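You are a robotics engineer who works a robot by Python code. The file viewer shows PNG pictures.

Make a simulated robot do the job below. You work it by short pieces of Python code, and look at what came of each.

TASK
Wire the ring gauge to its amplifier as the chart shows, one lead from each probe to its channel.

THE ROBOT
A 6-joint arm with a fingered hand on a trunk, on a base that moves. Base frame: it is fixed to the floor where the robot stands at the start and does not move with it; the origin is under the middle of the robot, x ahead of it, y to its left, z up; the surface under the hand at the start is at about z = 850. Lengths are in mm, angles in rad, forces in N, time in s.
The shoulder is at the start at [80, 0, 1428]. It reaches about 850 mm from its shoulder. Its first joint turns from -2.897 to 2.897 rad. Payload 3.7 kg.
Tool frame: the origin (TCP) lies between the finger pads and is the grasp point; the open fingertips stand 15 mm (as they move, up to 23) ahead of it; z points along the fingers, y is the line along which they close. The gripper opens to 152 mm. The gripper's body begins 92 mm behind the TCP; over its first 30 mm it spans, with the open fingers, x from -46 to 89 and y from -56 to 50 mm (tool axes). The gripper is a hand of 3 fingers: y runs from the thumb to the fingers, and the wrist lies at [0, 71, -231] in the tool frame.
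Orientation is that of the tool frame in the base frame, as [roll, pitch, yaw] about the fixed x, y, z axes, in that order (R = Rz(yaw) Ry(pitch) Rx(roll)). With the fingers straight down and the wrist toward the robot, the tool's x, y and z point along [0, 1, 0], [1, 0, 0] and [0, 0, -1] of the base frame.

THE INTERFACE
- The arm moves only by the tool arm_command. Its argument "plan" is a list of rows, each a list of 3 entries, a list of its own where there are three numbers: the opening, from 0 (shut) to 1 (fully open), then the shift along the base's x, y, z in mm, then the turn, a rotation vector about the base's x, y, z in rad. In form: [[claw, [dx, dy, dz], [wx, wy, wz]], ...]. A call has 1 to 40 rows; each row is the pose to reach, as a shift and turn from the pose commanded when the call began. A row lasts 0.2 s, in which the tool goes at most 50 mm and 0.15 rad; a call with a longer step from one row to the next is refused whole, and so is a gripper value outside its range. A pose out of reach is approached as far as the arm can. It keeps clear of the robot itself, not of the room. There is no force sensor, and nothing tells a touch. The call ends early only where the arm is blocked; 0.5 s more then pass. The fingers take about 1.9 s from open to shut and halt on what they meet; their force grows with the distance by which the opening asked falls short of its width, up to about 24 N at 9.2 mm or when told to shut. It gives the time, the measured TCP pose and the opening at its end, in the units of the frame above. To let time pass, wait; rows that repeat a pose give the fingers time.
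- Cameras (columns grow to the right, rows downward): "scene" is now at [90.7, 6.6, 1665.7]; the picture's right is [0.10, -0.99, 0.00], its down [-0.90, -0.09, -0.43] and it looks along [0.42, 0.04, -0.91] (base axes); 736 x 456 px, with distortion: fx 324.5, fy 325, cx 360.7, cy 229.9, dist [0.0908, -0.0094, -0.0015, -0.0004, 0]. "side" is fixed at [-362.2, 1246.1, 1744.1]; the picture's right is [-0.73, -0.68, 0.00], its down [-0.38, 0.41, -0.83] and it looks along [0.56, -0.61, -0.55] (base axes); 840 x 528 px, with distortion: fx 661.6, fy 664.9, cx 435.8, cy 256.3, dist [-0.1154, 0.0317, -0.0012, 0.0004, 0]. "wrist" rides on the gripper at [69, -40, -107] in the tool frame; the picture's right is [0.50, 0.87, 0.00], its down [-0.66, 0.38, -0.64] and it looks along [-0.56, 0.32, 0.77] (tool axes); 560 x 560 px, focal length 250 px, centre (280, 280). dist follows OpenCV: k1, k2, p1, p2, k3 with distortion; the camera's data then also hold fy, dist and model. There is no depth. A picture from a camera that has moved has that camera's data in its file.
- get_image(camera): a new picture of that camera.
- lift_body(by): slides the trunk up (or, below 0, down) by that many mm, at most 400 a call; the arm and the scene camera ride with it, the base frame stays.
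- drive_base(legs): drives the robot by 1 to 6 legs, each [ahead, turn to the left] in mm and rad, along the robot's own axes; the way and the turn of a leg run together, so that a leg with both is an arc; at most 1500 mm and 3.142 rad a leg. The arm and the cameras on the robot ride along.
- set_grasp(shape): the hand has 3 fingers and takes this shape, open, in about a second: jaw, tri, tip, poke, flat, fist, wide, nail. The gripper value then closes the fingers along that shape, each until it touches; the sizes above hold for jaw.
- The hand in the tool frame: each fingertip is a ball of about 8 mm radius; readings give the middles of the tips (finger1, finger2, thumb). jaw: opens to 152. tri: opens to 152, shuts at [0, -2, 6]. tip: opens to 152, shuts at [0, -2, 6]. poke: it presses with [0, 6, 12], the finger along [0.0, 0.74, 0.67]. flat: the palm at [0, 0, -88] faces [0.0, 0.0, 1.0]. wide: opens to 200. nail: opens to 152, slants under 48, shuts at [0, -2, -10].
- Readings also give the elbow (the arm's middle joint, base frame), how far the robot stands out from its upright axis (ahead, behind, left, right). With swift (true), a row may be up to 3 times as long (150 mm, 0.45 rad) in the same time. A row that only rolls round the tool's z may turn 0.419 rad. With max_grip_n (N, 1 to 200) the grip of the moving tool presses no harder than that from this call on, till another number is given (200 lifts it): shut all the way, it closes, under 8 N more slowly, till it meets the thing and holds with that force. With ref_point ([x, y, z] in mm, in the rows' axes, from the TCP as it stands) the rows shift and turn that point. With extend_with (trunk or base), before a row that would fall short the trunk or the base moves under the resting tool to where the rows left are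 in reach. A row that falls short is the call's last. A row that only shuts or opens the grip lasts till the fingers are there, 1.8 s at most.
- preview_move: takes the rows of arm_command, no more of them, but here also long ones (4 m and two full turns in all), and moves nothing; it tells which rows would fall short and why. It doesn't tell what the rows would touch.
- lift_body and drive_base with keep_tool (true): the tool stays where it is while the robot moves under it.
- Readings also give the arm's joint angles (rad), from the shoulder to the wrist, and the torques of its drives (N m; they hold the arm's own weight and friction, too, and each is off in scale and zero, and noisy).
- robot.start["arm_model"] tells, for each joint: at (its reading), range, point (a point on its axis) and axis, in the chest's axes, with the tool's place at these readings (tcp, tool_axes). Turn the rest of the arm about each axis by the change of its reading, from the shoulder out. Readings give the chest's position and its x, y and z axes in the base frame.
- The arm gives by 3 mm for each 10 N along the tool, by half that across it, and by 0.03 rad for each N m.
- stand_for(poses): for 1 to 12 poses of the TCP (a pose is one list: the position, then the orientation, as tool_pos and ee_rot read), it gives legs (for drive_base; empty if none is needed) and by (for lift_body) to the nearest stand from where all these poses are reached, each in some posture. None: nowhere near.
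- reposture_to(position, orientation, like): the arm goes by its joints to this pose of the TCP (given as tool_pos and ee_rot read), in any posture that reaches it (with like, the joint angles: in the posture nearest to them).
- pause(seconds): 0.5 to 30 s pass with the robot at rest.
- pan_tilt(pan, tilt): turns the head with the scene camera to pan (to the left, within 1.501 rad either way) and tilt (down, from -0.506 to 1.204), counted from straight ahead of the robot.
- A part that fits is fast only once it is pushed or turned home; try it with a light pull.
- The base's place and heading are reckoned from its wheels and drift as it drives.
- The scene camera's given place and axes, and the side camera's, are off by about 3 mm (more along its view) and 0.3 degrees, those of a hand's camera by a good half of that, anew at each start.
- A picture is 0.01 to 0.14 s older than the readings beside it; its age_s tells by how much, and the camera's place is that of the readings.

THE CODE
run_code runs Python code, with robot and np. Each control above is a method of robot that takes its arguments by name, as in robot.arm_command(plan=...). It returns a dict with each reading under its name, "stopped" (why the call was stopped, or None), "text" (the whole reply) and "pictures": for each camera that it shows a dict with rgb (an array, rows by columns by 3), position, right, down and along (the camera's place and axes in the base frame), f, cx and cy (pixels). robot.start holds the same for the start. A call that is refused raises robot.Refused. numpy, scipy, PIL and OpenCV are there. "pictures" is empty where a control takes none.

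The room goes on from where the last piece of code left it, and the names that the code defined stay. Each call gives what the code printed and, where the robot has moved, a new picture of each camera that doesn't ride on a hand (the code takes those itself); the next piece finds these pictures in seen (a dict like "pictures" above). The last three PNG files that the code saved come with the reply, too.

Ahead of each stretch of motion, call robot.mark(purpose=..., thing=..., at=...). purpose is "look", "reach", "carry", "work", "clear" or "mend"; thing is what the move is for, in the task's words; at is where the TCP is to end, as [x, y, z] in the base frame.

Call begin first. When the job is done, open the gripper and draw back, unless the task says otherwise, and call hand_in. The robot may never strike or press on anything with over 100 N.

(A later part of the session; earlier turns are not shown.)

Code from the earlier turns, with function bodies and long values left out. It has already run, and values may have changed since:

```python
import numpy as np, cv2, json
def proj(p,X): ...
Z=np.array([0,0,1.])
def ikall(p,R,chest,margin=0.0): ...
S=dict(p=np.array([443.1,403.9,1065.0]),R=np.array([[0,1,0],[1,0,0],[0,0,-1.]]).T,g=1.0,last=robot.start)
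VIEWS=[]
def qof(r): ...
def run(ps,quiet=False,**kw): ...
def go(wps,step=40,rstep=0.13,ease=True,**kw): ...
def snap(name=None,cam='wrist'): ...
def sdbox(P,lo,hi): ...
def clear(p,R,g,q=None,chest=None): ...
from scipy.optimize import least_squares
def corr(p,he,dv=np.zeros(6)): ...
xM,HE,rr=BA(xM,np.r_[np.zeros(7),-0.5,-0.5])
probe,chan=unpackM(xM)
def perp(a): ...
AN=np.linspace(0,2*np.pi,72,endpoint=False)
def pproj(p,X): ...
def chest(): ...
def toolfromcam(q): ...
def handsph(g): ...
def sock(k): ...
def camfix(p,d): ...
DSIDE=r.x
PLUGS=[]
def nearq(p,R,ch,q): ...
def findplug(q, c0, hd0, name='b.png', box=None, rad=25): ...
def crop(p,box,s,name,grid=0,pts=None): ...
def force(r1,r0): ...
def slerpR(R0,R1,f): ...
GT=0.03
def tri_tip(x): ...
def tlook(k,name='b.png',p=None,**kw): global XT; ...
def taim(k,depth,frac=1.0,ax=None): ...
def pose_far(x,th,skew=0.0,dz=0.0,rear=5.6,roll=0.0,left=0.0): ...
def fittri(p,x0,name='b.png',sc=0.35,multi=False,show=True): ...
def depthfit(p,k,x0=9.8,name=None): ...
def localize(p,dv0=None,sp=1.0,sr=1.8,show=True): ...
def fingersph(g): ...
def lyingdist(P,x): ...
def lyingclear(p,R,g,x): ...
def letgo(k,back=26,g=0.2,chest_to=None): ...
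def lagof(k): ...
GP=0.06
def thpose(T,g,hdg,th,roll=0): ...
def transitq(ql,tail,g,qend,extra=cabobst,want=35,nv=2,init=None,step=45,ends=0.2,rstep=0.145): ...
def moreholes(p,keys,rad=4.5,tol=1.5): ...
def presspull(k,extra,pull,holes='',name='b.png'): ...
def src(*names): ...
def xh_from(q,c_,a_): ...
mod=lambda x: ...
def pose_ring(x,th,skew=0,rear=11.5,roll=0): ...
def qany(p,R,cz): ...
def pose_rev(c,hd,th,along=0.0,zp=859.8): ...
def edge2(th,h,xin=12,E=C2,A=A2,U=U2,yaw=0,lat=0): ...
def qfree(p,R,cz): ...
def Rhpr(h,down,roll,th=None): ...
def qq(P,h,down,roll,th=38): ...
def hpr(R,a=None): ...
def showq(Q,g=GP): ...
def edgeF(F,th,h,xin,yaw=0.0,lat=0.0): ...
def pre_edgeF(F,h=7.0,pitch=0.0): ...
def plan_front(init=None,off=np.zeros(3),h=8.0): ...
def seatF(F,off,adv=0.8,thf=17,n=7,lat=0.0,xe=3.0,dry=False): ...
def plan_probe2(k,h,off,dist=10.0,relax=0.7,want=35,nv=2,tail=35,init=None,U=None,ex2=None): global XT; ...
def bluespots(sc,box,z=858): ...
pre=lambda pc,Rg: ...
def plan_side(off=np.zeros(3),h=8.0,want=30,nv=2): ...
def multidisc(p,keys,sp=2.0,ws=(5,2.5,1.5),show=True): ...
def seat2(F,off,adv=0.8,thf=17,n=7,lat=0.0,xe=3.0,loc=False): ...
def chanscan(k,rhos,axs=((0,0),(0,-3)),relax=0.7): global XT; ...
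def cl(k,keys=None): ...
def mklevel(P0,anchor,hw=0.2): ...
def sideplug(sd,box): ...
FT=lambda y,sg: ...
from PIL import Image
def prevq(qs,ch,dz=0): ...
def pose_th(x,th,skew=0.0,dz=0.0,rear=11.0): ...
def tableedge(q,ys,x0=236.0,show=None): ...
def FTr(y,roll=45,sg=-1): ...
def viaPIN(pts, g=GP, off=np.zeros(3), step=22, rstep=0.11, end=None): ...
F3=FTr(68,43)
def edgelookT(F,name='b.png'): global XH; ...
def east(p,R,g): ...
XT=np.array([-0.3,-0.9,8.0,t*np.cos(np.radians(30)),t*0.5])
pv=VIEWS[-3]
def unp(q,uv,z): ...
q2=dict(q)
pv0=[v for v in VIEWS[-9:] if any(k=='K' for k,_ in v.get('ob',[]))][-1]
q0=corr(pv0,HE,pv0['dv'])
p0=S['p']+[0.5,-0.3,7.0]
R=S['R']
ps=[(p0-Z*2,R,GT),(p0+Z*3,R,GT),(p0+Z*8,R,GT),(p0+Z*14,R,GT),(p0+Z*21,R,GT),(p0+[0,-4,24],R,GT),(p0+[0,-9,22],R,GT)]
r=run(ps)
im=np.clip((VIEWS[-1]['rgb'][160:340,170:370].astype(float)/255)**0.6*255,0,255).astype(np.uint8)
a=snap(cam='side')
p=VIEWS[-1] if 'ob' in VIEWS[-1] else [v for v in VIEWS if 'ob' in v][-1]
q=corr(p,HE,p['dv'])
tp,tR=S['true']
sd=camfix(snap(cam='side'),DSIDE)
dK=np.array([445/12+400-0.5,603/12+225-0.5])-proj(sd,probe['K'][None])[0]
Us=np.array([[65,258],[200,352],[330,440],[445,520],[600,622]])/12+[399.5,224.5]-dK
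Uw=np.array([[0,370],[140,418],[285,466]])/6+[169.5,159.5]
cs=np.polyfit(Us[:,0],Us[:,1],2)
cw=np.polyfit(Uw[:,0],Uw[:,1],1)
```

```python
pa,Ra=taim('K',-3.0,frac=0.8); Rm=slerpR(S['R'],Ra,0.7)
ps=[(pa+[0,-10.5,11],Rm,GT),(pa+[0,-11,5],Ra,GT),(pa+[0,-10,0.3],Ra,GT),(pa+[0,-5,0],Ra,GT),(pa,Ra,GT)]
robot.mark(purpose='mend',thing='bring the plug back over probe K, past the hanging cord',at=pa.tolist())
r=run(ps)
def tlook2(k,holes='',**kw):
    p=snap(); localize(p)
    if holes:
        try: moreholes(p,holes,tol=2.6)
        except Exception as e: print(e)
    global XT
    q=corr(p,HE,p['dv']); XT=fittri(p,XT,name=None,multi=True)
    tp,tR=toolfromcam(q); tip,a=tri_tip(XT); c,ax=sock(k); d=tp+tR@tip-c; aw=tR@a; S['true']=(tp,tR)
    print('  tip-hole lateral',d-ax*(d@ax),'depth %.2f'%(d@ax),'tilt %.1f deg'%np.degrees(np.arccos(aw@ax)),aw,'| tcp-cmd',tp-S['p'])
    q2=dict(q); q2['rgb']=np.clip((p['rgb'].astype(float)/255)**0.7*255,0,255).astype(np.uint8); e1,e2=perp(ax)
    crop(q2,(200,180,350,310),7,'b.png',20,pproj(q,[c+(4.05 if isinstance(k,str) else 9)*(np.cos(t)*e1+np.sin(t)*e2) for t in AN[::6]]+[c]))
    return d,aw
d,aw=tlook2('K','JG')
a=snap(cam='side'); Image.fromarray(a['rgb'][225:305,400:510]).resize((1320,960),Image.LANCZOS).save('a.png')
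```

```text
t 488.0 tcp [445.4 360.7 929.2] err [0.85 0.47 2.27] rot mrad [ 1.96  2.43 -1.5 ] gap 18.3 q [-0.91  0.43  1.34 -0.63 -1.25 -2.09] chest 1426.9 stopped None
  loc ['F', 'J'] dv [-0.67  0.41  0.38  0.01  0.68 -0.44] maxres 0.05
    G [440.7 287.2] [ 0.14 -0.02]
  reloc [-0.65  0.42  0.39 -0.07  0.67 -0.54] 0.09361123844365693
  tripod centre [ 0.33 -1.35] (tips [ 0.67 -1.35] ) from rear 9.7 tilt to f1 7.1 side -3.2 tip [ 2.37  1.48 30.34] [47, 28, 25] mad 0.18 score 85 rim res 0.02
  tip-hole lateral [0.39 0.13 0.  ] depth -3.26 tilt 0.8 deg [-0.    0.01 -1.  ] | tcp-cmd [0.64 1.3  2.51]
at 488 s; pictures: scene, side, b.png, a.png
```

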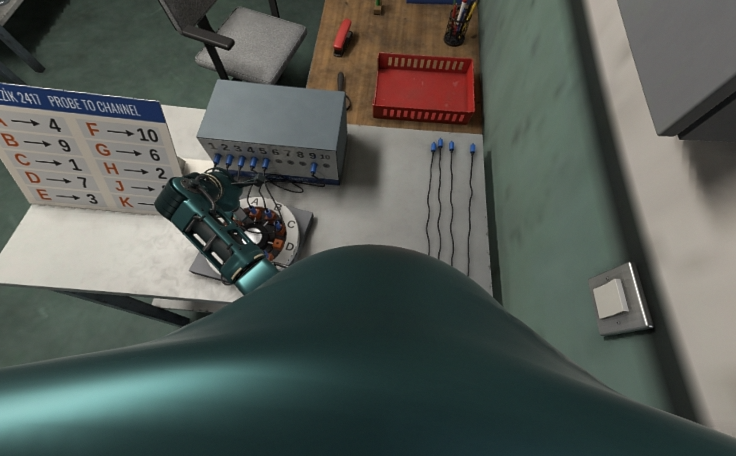

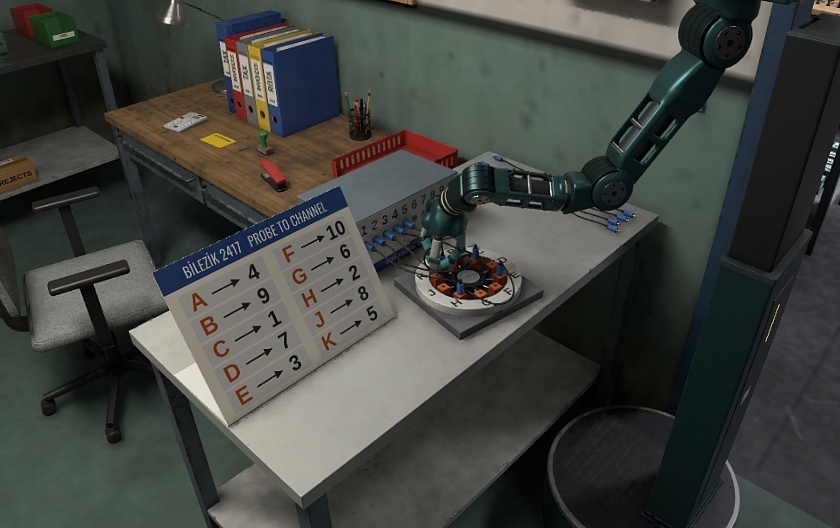

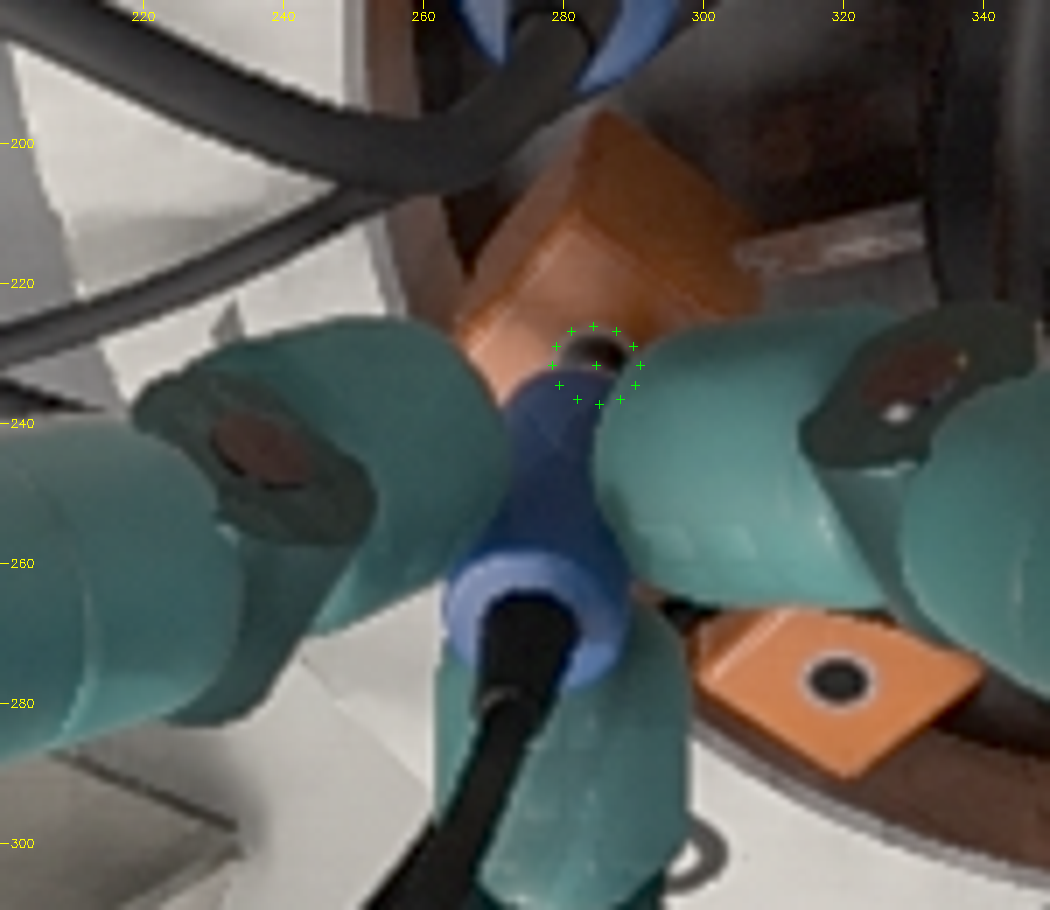

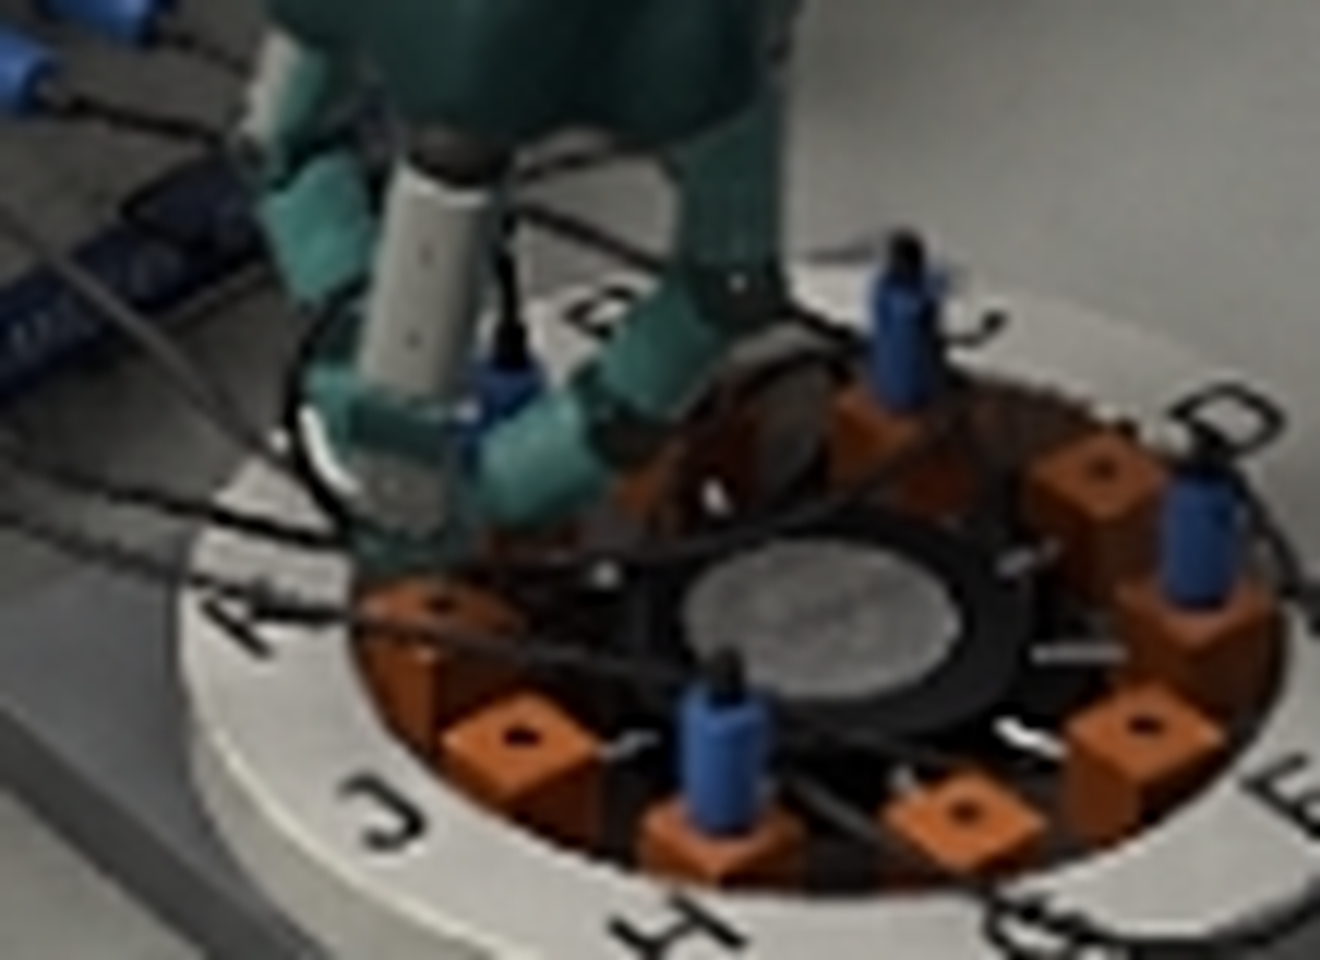

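```python
LAG0=0.8; rfree=S['last']
pa,Ra=taim('K',-1.0,frac=0); pb,Rb=taim('K',10.0,frac=0)
robot.mark(purpose='work',thing='push plug into probe K',at=pb.tolist())
r=go([(pa,Ra,GT),(pb-Z*3,Rb,GT)],step=4.0,ease=False); print('  force',force(r,rfree),lagof('K'))
d,aw=tlook2('K','JG'); depthfit(VIEWS[-1],'K',x0=float(np.clip(-d[2],3,10)))
```

```text
t 489.5 tcp [445.7 361.1 915.9] err [1.55 1.   5.22] rot mrad [ 6.77 -0.85 -0.78] gap 18.2 q [-0.91  0.43  1.3  -0.64 -1.21 -2.06] chest 1424.8 stopped None
  force [ 0.81  0.58 -9.34] 5.224823478776102
  loc ['F'] dv [ 0.27  0.3  -0.25  0.1  -0.23 -0.16] maxres 0.01
    J [319.6 288. ] [-1.04  0.06]
    G [447.5 300. ] [-0.44  0.26]
  reloc [-0.59  0.46 -0.98  0.13 -0.4   0.17] 0.061015700610880685
  tripod centre [-0.23 -1.16] (tips [-0.32 -1.25] ) from rear 9.4 tilt to f1 7.6 side -2.3 tip [ 2.21  1.44 30.68] [29, 40, 25] mad 0.19 score 78 rim res 0.07
  tip-hole lateral [-0.03  0.59  0.  ] depth 9.29 tilt 0.5 deg [ 0.01  0.   -1.  ] | tcp-cmd [0.41 1.57 6.54]
  socket K depth 8.85 tilt [ 0.47 -0.29] off [-0. -0.] [28, 40, 23] mad 0.19
at 489 s; pictures: scene, side, b.png
```

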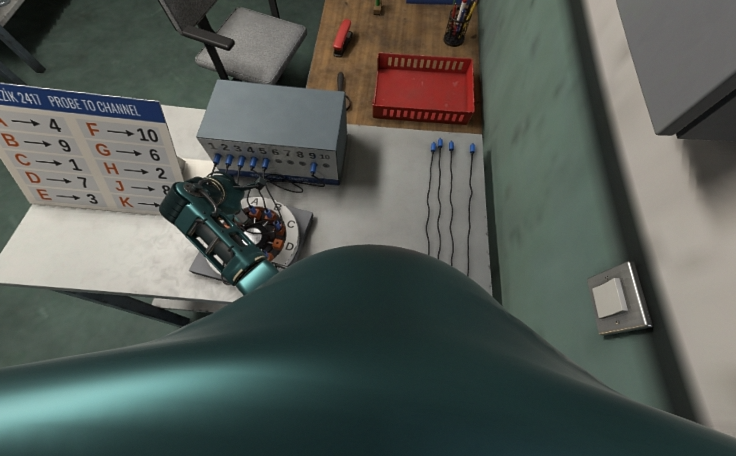

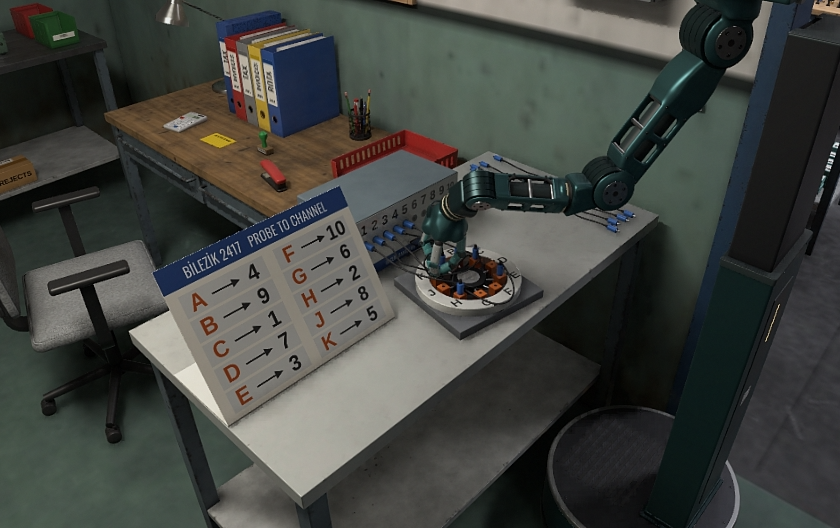

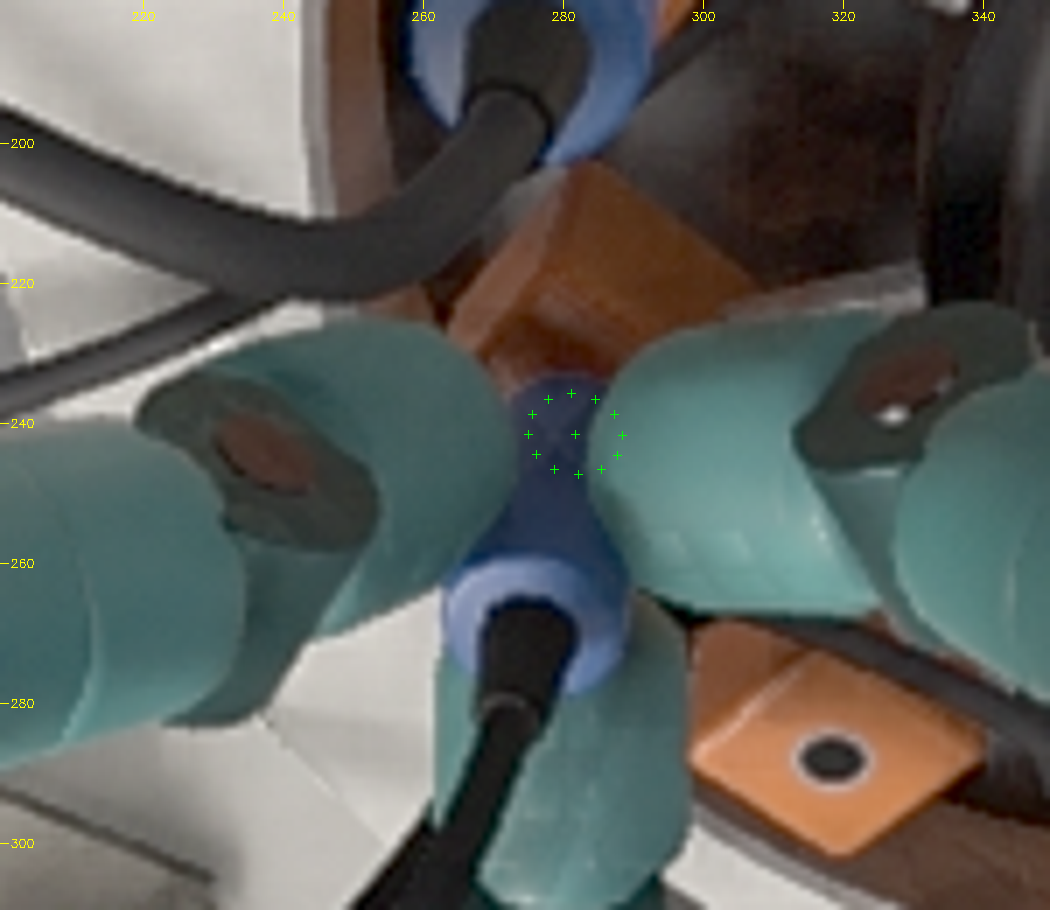

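```python
dd=presspull('K',2.2,2.0,holes='JG'); print(S['last']['fingertips'])
```

```text
t 490.7 tcp [445.7 360.7 915.8] err [ 1.55  0.6  -1.3 ] rot mrad [-0.85  5.6   0.76] gap 16.8 q [-0.91  0.43  1.3  -0.63 -1.22 -2.07] chest 1425.9 stopped None
  force [-1.19 -2.63  6.21] lag -2.1
  loc ['F', 'J'] dv [-0.54  0.58 -0.27 -0.01  0.33 -0.49] maxres 0.04
    G [446.  299.9] [ 0.15 -0.13]
  reloc [-0.51  0.58 -0.25 -0.01  0.44 -0.62] 0.10200105758752898
  socket K depth 10.32 tilt [0.37 0.47] off [-0.03 -0.01] [32, 38, 25] mad 0.16
[[9.7, 5.3, 4.3], [-10.0, 6.3, 3.9], [0.0, -14.2, 5.1]]
at 491 s; pictures: scene, side, b.png
```

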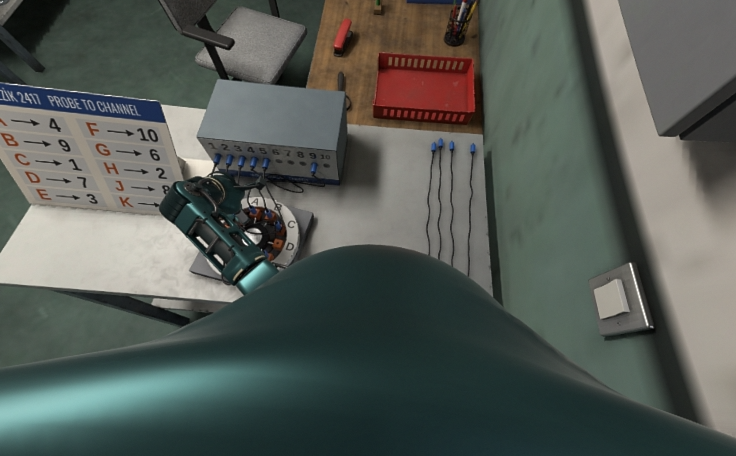

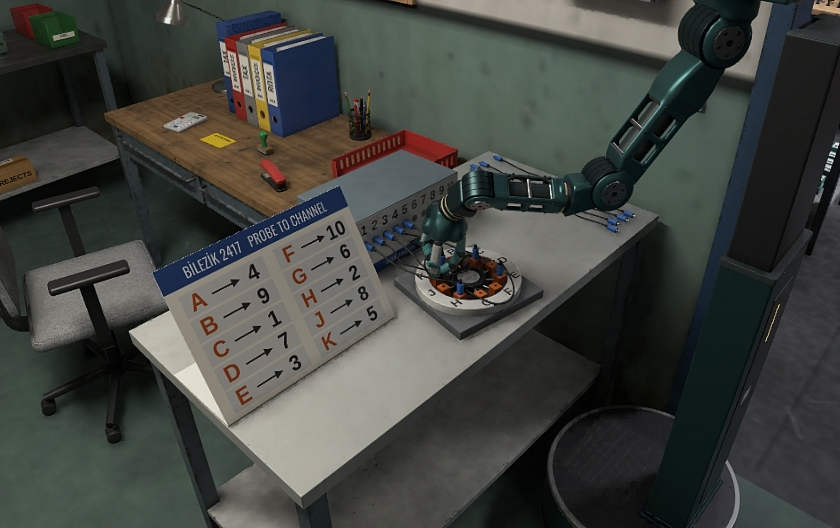

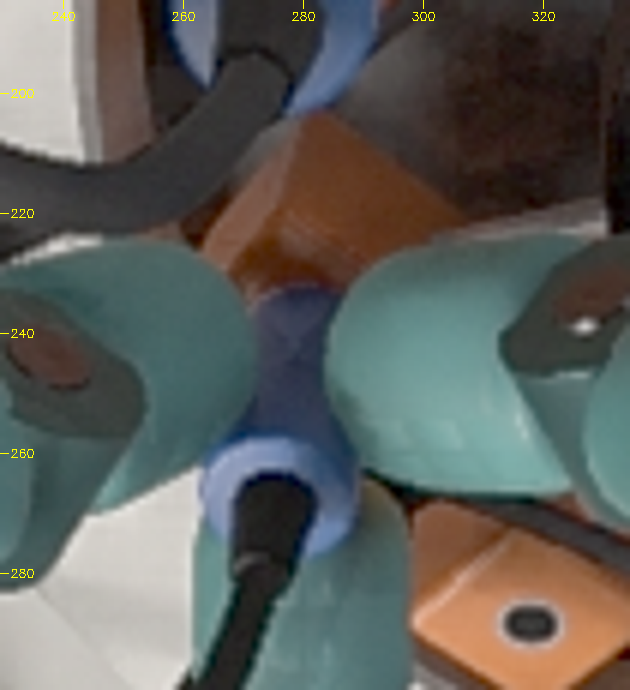

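```python
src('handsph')
for th in (18,20,22,24):
    p_,R_=edgeF(F3,th,0,11); Hs=handsph(GP); P=Hs[:,:3]@R_.T+p_; d=sdbox(P,np.array([237,-298,820]),np.array([835,910,850.2]))-Hs[:,3]; i=np.argsort(d)[:5]
    print(th,[(Hs[j].round().tolist(),round(d[j],1)) for j in i])
for cz in (1380,1425):
  ch=np.r_[0,0,cz]
  print(cz,'pinch',[np.round([q for q in ikall(*pose_far(np.r_[x,y,np.pi],37,0,0,10.5),ch,-0.2) if q[4]<0][:1],2).tolist() for x,y in ((289,-145),(297,-209))])
  for y in (-90,-60,-30,0,40):
    row=[]
    for th,h in ((38,16),(21,-1.8)):
        p_,R_=edgeF(FTr(y,45,1),th,h,11); s=[q for q in ikall(p_,R_,ch,-0.2) if q[4]<0]
        row.append((np.round(s[0],2).tolist(),round(clear(p_,R_,GP,s[0],ch)['wall'])) if s else None)
    print(cz,y,row)
```

```text
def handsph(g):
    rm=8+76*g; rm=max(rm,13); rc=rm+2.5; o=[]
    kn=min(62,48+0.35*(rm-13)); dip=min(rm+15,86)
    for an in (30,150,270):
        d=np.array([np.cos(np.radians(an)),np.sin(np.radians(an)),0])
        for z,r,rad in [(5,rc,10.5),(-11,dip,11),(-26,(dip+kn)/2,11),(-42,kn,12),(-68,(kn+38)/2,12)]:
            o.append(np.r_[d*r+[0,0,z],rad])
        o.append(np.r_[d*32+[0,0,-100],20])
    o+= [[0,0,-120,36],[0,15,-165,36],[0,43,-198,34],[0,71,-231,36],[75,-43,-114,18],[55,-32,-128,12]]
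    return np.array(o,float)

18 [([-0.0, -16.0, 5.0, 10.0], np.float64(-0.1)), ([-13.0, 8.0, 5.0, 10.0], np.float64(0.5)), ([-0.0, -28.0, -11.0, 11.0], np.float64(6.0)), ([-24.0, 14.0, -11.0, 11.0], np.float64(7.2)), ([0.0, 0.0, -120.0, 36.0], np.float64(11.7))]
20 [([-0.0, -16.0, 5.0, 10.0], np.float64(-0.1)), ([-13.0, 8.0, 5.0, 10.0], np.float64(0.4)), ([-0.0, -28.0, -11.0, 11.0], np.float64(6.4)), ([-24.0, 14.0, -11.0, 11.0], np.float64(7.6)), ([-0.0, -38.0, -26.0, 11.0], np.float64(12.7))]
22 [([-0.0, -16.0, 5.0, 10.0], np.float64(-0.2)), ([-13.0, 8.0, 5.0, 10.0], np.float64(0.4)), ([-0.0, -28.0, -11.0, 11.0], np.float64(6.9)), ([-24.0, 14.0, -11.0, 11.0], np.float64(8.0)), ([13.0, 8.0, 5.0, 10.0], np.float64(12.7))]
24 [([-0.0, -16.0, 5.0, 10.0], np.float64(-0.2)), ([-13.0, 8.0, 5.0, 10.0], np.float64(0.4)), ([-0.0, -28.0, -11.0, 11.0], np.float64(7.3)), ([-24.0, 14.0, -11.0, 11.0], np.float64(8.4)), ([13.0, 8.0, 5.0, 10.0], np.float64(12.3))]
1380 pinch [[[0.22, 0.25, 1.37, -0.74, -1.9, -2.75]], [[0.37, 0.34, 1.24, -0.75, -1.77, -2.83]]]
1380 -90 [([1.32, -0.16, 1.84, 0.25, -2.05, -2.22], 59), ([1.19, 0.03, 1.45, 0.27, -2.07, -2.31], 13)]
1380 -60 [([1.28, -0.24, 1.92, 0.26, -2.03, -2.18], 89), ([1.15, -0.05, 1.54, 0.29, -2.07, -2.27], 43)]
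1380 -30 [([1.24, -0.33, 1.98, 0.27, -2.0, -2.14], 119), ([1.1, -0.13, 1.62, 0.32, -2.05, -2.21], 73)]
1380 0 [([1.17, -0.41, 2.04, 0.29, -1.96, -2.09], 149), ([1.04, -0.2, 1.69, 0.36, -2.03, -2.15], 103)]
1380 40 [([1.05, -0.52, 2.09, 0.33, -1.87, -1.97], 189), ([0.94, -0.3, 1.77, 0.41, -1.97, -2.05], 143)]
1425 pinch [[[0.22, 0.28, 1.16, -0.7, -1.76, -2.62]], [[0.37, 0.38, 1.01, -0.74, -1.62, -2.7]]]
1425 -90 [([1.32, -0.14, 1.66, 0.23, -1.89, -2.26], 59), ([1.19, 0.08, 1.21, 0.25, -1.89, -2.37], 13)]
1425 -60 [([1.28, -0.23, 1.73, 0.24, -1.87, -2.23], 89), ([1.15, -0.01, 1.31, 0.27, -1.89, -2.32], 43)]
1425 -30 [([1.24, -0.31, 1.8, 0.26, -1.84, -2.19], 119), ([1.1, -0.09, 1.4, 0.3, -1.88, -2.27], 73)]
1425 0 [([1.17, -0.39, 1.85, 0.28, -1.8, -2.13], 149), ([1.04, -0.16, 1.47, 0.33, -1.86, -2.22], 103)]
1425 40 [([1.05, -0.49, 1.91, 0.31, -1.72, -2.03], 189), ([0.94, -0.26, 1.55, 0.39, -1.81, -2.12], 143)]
at 491 s; pictures: none, as the robot has not moved
```

```python
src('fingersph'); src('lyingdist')
ps=letgo('K',back=45,g=0.22); r=run(ps,max_grip_n=8); PLUGS.append('K')
p=snap(); localize(p)
try: moreholes(p,'JG',tol=2.6)
except Exception as e: print(e)
depthfit(p,'K',x0=9.8)
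im=np.clip((p['rgb'].astype(float)/255)**0.7*255,0,255).astype(np.uint8); Image.fromarray(im).resize((1120,1120),Image.LANCZOS).save('c.png')
NP={7:np.r_[289,-145,np.pi],8:np.r_[306,-176,np.pi],9:np.r_[297,-209,np.pi],10:np.r_[295,-242,np.pi]}
for g in (0.2,0.15,0.12,0.09):
    print(g,[round(lyingclear(*pose_far(NP[7],th,sk,0,10.5),g,NP[8]),1) for th,sk in ((37,0),(37,-6),(37,6),(42,0))],round(lyingclear(*pose_far(NP[7],37,0,0,10.5),g,NP[7]),1))
```

```text
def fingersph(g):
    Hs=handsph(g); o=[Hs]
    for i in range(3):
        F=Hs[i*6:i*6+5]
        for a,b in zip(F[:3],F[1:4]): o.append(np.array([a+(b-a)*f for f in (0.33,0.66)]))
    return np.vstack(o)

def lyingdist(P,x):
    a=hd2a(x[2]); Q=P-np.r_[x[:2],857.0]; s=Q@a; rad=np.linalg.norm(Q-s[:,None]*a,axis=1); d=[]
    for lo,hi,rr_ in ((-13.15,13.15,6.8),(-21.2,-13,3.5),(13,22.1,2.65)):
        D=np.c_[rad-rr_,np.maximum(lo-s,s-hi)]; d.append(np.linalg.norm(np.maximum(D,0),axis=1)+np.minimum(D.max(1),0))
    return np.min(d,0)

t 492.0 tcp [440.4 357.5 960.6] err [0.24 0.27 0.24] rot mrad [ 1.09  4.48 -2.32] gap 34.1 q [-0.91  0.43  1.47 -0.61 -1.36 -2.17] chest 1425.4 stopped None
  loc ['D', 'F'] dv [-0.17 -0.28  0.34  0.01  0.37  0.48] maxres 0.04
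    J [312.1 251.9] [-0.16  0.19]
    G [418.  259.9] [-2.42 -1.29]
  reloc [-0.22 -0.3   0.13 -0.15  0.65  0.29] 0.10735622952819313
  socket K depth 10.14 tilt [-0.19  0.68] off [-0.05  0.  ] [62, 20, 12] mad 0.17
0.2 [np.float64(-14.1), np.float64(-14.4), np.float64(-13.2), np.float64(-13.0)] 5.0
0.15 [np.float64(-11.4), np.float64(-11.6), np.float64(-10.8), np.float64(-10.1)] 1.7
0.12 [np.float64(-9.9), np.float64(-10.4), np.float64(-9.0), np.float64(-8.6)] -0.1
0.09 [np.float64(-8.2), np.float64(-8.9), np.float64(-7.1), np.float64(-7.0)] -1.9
at 492 s; pictures: scene, side, c.png
```

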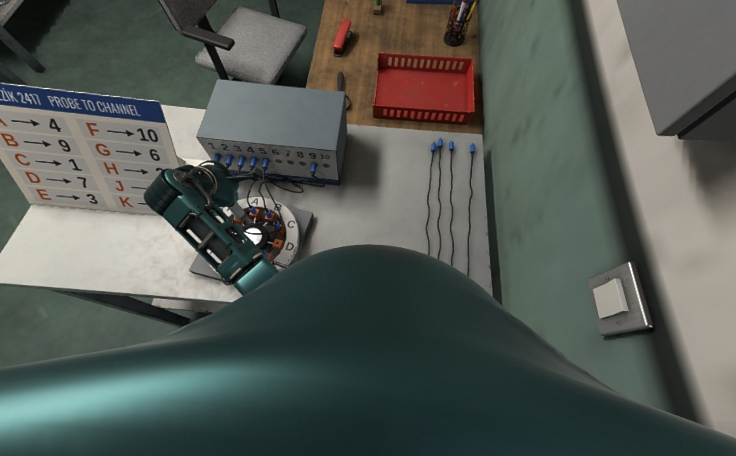

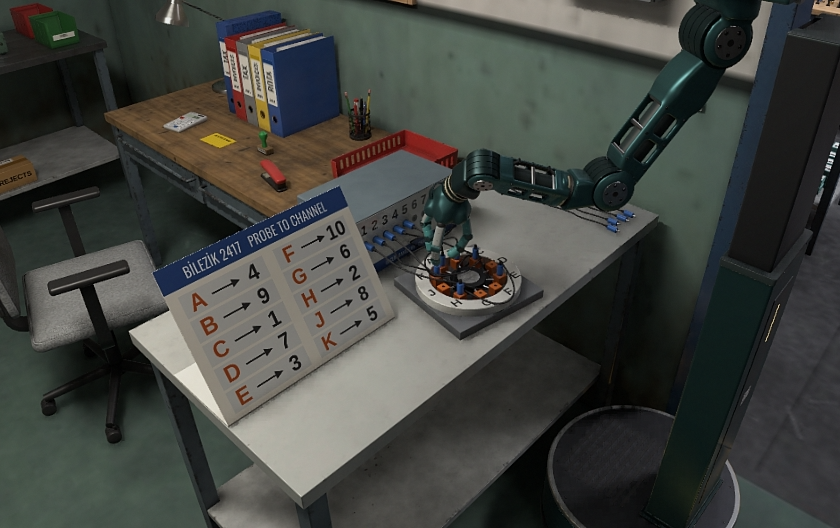

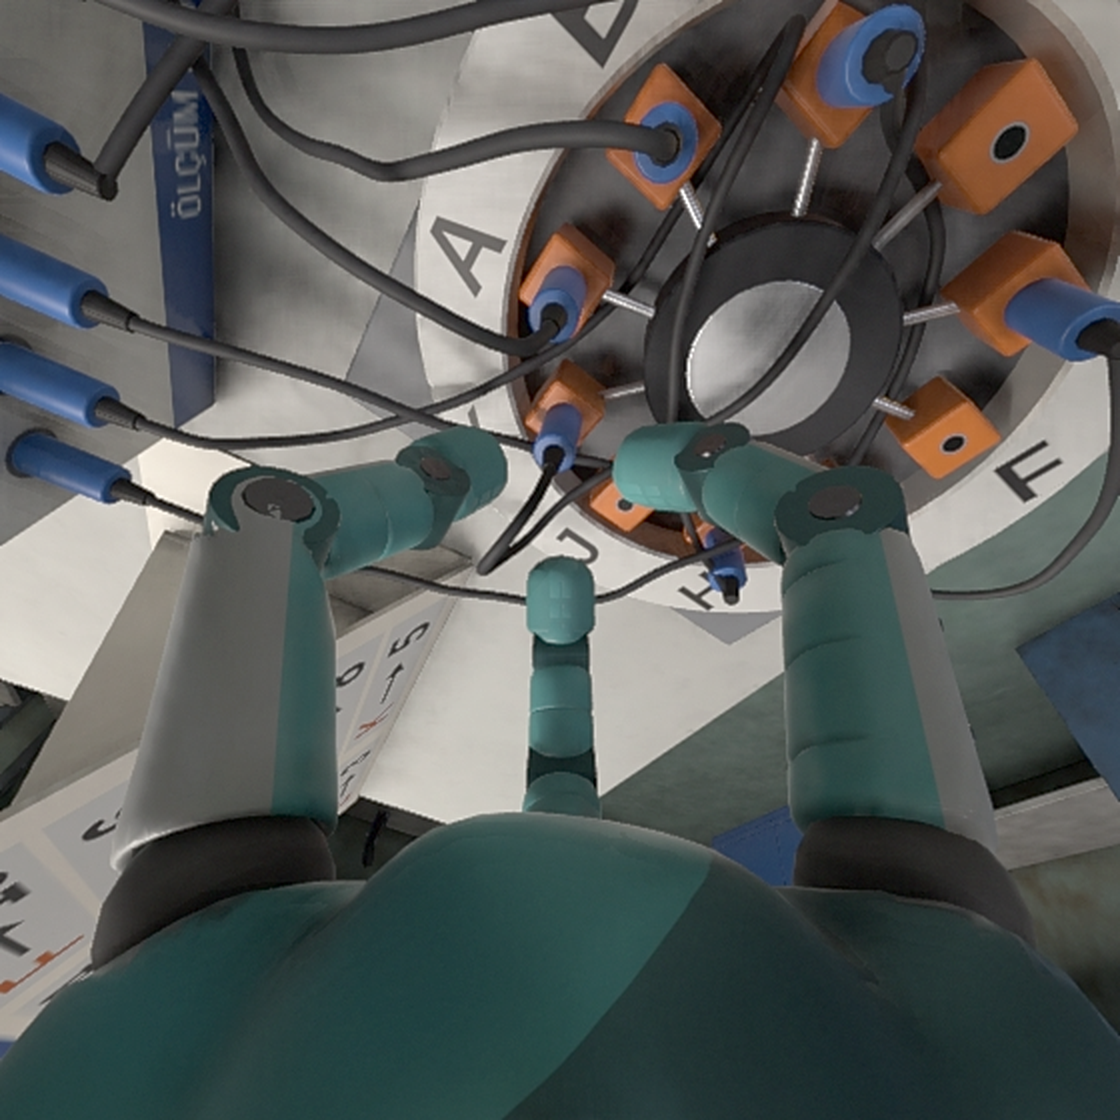

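```python
def thclear(T,g,hd,th,roll,x):
    p_,R_,_=thpose(np.array(T,float),g,hd,th,roll); Hs=fingersph(g); return (lyingdist(Hs[:,:3]@R_.T+p_,x)-Hs[:,3]+1.0).min()
def gapsearch(a,b,hds=(180,195,210),ths=(37,45,55),zs=(861,864),g=0.2):
    for th in ths:
        for hd in hds:
            o=[]
            for z in zs:
                best=max(((min(thclear((x,y,z),g,hd,th,0,a),thclear((x,y,z),g,hd,th,0,b)),x,y) for x in a[0]+np.arange(-14,8,3) for y in np.arange(b[1]+8,a[1]-8,1.5)))
                s=[q for q in ikall(*thpose(np.array([best[1],best[2],z]),g,hd,th,0)[:2],chest()) if q[4]<0]
                o.append((z,np.round(best,1).tolist(),np.round(s[0][4:],2).tolist() if s else None))
            print(th,hd,o)
gapsearch(NP[7],NP[8])
```

```text
37 180 [(861, [-4.5, 275.0, -156.0], [-1.81, -2.64]), (864, [-2.7, 275.0, -157.5], [-1.82, -2.65])]
37 195 [(861, [-3.0, 296.0, -159.0], [-1.71, -2.77]), (864, [-0.9, 296.0, -159.0], [-1.72, -2.78])]
37 210 [(861, [-0.3, 275.0, -160.5], [-1.61, -2.94]), (864, [0.7, 275.0, -160.5], [-1.62, -2.95])]
45 180 [(861, [-3.1, 275.0, -157.5], [-1.78, -2.64]), (864, [-1.3, 275.0, -159.0], [-1.78, -2.65])]
45 195 [(861, [-1.7, 275.0, -159.0], [-1.67, -2.8]), (864, [-0.2, 278.0, -160.5], [-1.68, -2.81])]
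45 210 [(861, [-0.2, 275.0, -162.0], [-1.55, -2.96]), (864, [1.9, 275.0, -162.0], [-1.56, -2.97])]
55 180 [(861, [-1.7, 275.0, -159.0], [-1.7, -2.62]), (864, [0.7, 275.0, -160.5], [-1.71, -2.63])]
55 195 [(861, [-0.6, 275.0, -160.5], [-1.58, -2.79]), (864, [1.3, 275.0, -162.0], [-1.59, -2.8])]
55 210 [(861, [1.1, 275.0, -162.0], [-1.45, -2.98]), (864, [2.3, 275.0, -163.5], [-1.46, -2.99])]
at 492 s; pictures: none, as the robot has not moved
```

```python
p1,R1,g1=thpose(np.array([277,-162,889.]),0.2,204,44,0); q1=[q for q in ikall(p1,R1,chest()) if q[4]<0][0]; print(q1)
ql=[nearq(S['p']+[-3,-3,28],S['R'],chest(),qof(S['last']))]
ps,Q=transitq(ql,[(p1+[0,6,22],R1),(p1,R1)],0.2,q1,nv=2)
```

```text
[ 0.1  -0.03  1.75 -0.71 -1.69 -2.96]
Traceback (most recent call last):
  File "code491", line 4, in <module>
    ps,Q=transitq(ql,[(p1+[0,6,22],R1),(p1,R1)],0.2,q1,nv=2)
         ~~~~~~~~^^^^^^^^^^^^^^^^^^^^^^^^^^^^^^^^^^^^^^^^^^^
  File "code311", line 3, in transitq
    for p,R in tail[::-1]: qq=nearq(p,R,ch,qq); qt.insert(0,qq)
                              ~~~~~^^^^^^^^^^^
  File "code61", line 3, in nearq
    s=ikall(p,R,ch); assert s,('no ik',p,ch); return min(s,key=lambda x:np.abs(x-q).dot([1,1,1,1,1,1]))
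                            ^
AssertionError: ('no ik', array([ 263.08, -137.84,  923.72]), array([   0. ,    0. , 1425.4]))
at 492 s; pictures: none, as the robot has not moved
```

```python
p1,R1,g1=thpose(np.array([277,-162,887.]),0.2,200,44,0); q1=[q for q in ikall(p1,R1,chest()) if q[4]<0][0]; print(q1)
Rt=thpose(np.zeros(3),0.2,196,46,0)[1]
ps,Q=transitq(ql,[(p1+[2,8,20],Rt),(p1,R1)],0.2,q1,nv=2)
```

```text
[ 0.12 -0.    1.71 -0.71 -1.71 -2.92]
rows 15 min clearance {'table': (26, 14), 'gauge': (68, 0), 'plugs': (43, 0), 'cab': (4, 0)}
  path (438, 356, 982) (424, 283, 1015) (406, 199, 1014) (386, 118, 995) (361, 40, 971) (330, -37, 952) (288, -109, 935) (264, -142, 899)
  q range [-0.92 -0.    1.54 -0.71 -1.95 -2.92] [ 0.13  0.44  2.01 -0.52 -1.42 -2.21]
   every row is in reach
at 492 s; pictures: scene, side
```

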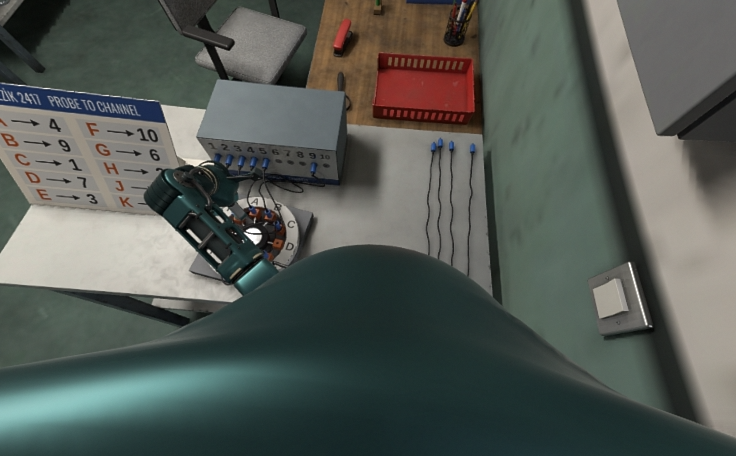

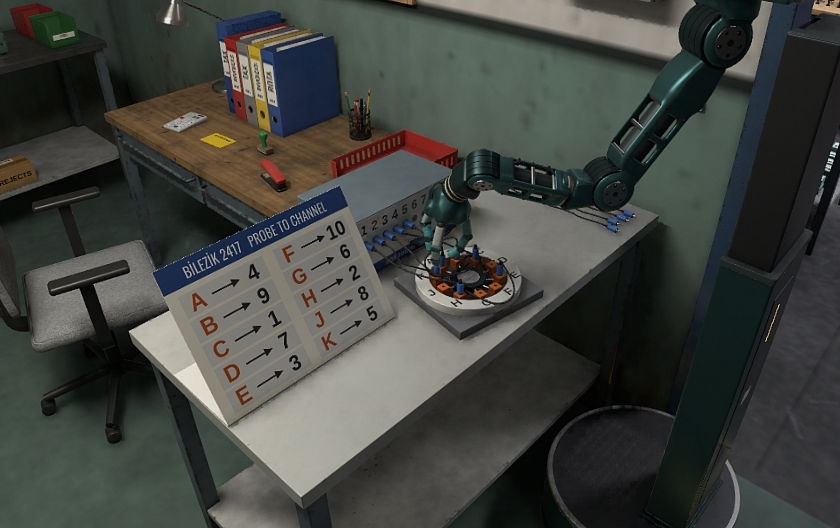

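```python
robot.mark(purpose='reach',thing='near plug of the next lead',at=p1.tolist())
r=run(ps)
p=snap(); q=corr(p,HE)
for k in (7,8,9,10): NP[k]=findplug(q,NP[k][:2],NP[k][2],name='b.png' if k==7 else None,rad=12)
offc=toolfromcam(q)[0]-S['p']; print(offc)
Image.fromarray(p['rgb']).resize((1120,1120),Image.LANCZOS).save('c.png')
```

```text
t 495.4 tcp [ 264.9 -141.   897.7] err [ 0.52  1.91 -2.02] rot mrad [ 1.42  5.36 -4.17] gap 30.9 q [ 0.13  0.    1.7  -0.71 -1.72 -2.92] chest 1425.4 stopped None
  plug [ 287.81 -144.87] hd 176.3 (47, 13) 0.141 | free fit [ 287.09 -144.22  855.35] [174.68  -4.78] sd z 1.4
  plug [ 305.39 -177.65] hd 179.8 (74, 2) 0.125 | free fit [ 304.79 -177.53  854.79] [179.49  -3.7 ] sd z 0.8
  plug [ 297.21 -211.58] hd 179.9 (133, 36) 0.234 | free fit [ 297.63 -211.38  858.32] [179.88  -0.92] sd z 0.4
  plug [ 294.37 -244.19] hd 176.6 (152, 45) 0.209 | free fit [ 294.53 -243.96  857.61] [176.3    0.52] sd z 0.3
[-0.44 -0.35  0.64]
at 495 s; pictures: scene, side, b.png, c.png
```

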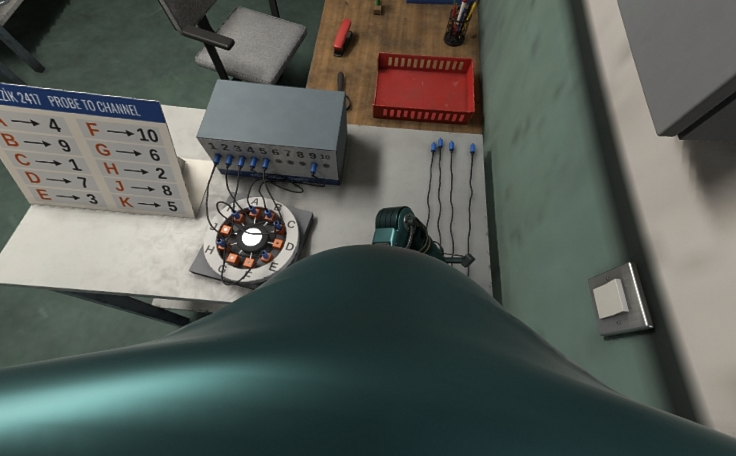

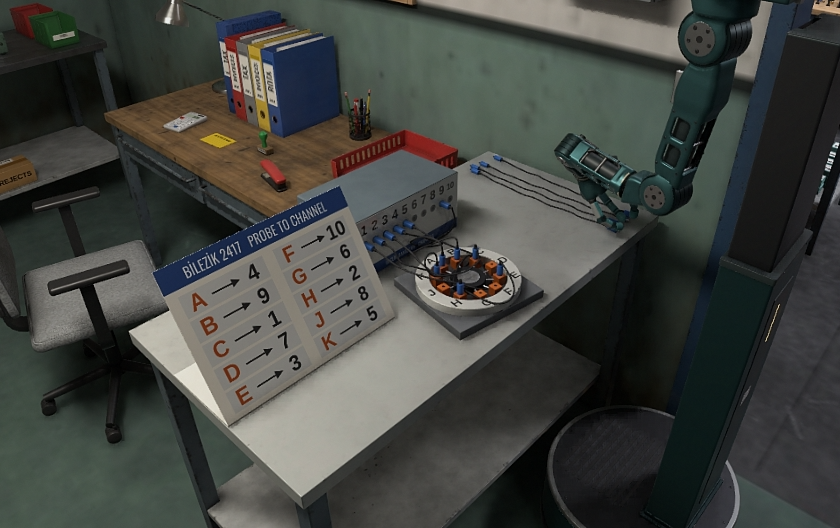

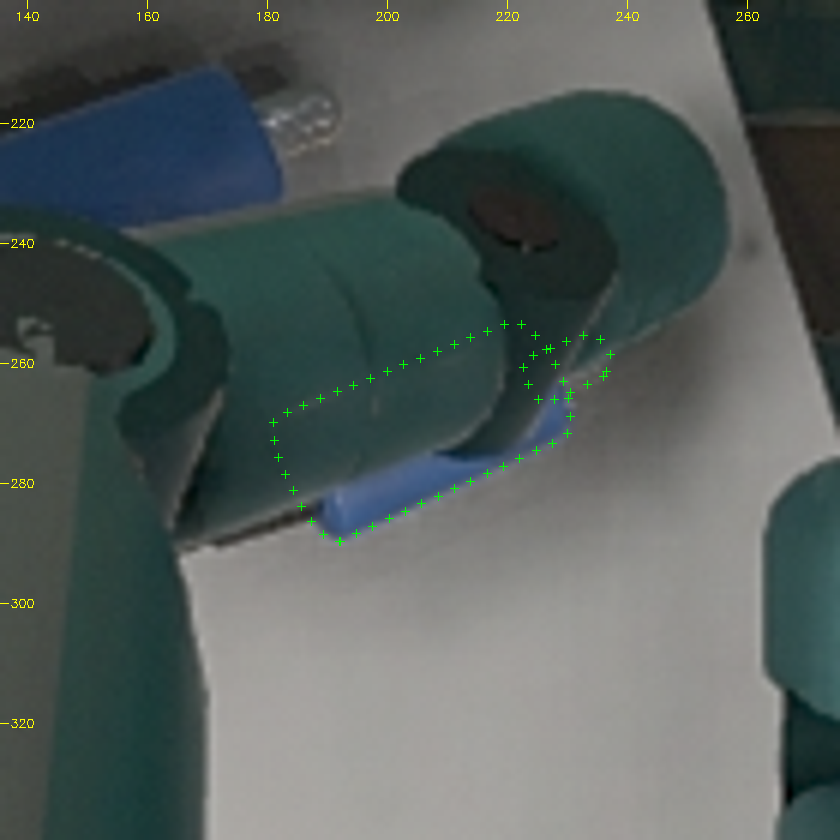

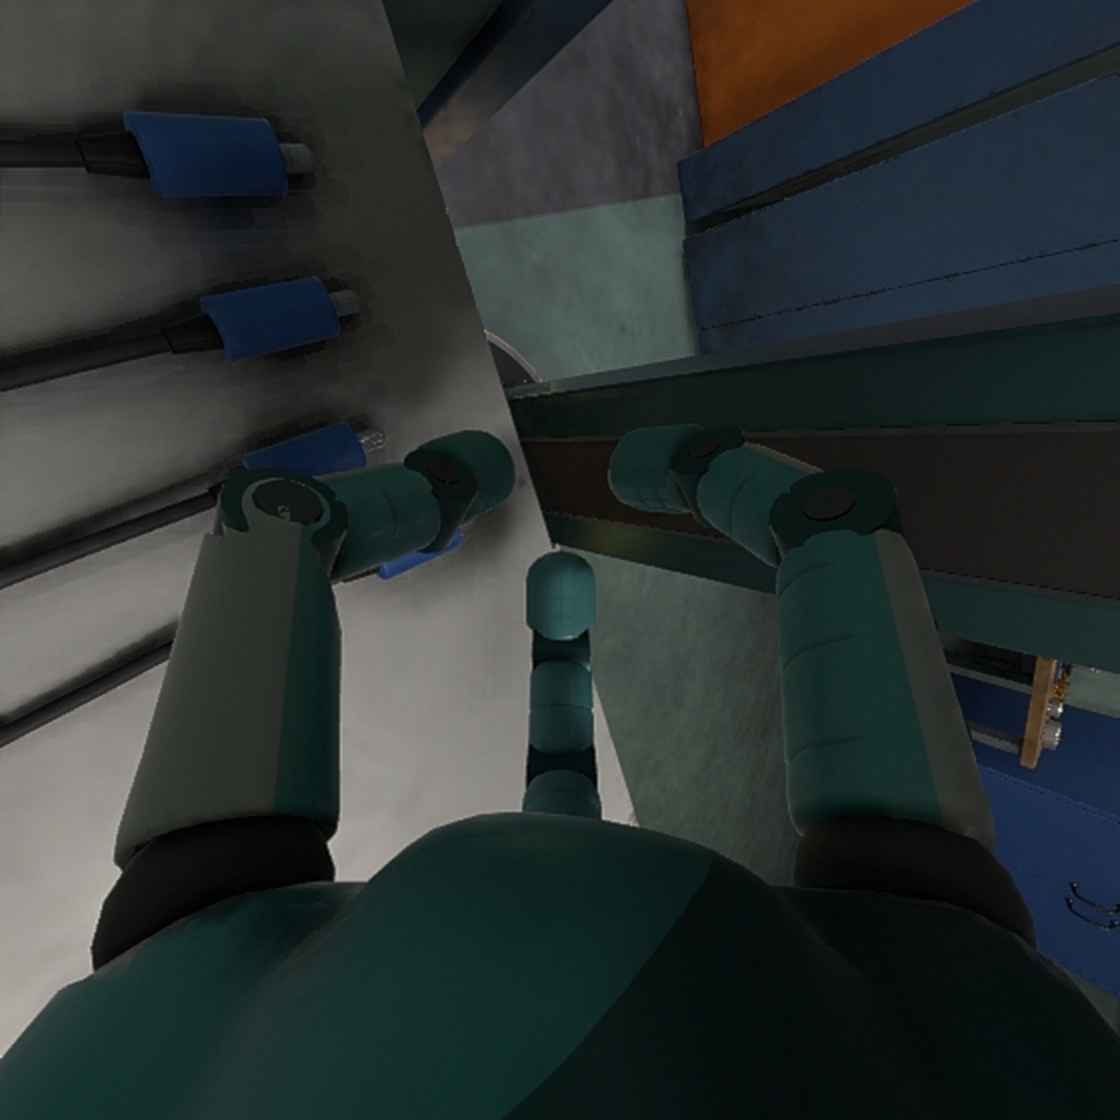

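```python
off=np.array([0,0,0.3])
def dosweep(plan,off,others,g=0.2,thing='push the plug clear of its neighbour'):
    ps=[]
    for T,hd,th in plan:
        p_,R_,g_=thpose(np.array(T,float),g,hd,th,0); ps.append((p_-off,R_,g_)); s=[q for q in ikall(p_,R_,chest()) if q[4]<0]
        print(T,[round(thclear(T,g,hd,th,0,o),1) for o in others],round(clear(p_,R_,g)['table'],1),np.round(s[0][3:],2))
    robot.mark(purpose='reach',thing=thing,at=(ps[-1][0]+off).tolist())
    return ps
ps=dosweep([((277,-162,874),201,44),((278,-161.5,864),202,44),((282,-155,861.5),200,43),((286,-147,860.8),194,41),((289,-138,860.5),187,39),((291,-130,860.5),180,38),((292,-125,860.5),175,37)],off,(NP[7],NP[8]))
r=run(ps)
p=snap(); q=corr(p,HE); XP=findplug(q,np.array([293,-108.]),np.radians(168),name='b.png'); offc=toolfromcam(q)[0]-S['p']; print(offc)
Image.fromarray(p['rgb']).resize((1120,1120),Image.LANCZOS).save('c.png')
```

```text
(277, -162, 874) [np.float64(8.3), np.float64(8.5)] 13.2 [-0.71 -1.67 -2.9 ]
(278, -161.5, 864) [np.float64(2.3), np.float64(1.1)] 3.2 [-0.7  -1.63 -2.88]
(282, -155, 861.5) [np.float64(-4.9), np.float64(4.1)] 0.7 [-0.71 -1.66 -2.83]
(286, -147, 860.8) [np.float64(-11.9), np.float64(9.1)] 0.0 [-0.71 -1.73 -2.75]
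(289, -138, 860.5) [np.float64(-9.6), np.float64(14.4)] -0.3 [-0.7  -1.79 -2.66]
(291, -130, 860.5) [np.float64(-5.7), np.float64(17.9)] -0.3 [-0.68 -1.84 -2.57]
(292, -125, 860.5) [np.float64(-2.3), np.float64(19.1)] -0.3 [-0.65 -1.87 -2.5 ]
t 497.1 tcp [ 291.6 -103.4  874.2] err [ 1.39 -0.9   0.73] rot mrad [-4.29 -1.83 -6.48] gap 30.9 q [ 0.15  0.28  1.18 -0.66 -1.87 -2.5 ] chest 1425.3 stopped None
  plug [ 291.32 -109.39] hd 166.1 (63, 31) 0.109 | free fit [ 290.55 -108.49  855.65] [166.23   0.33] sd z 0.7
[ 0.41 -0.73  1.51]
at 497 s; pictures: scene, side, b.png, c.png
```

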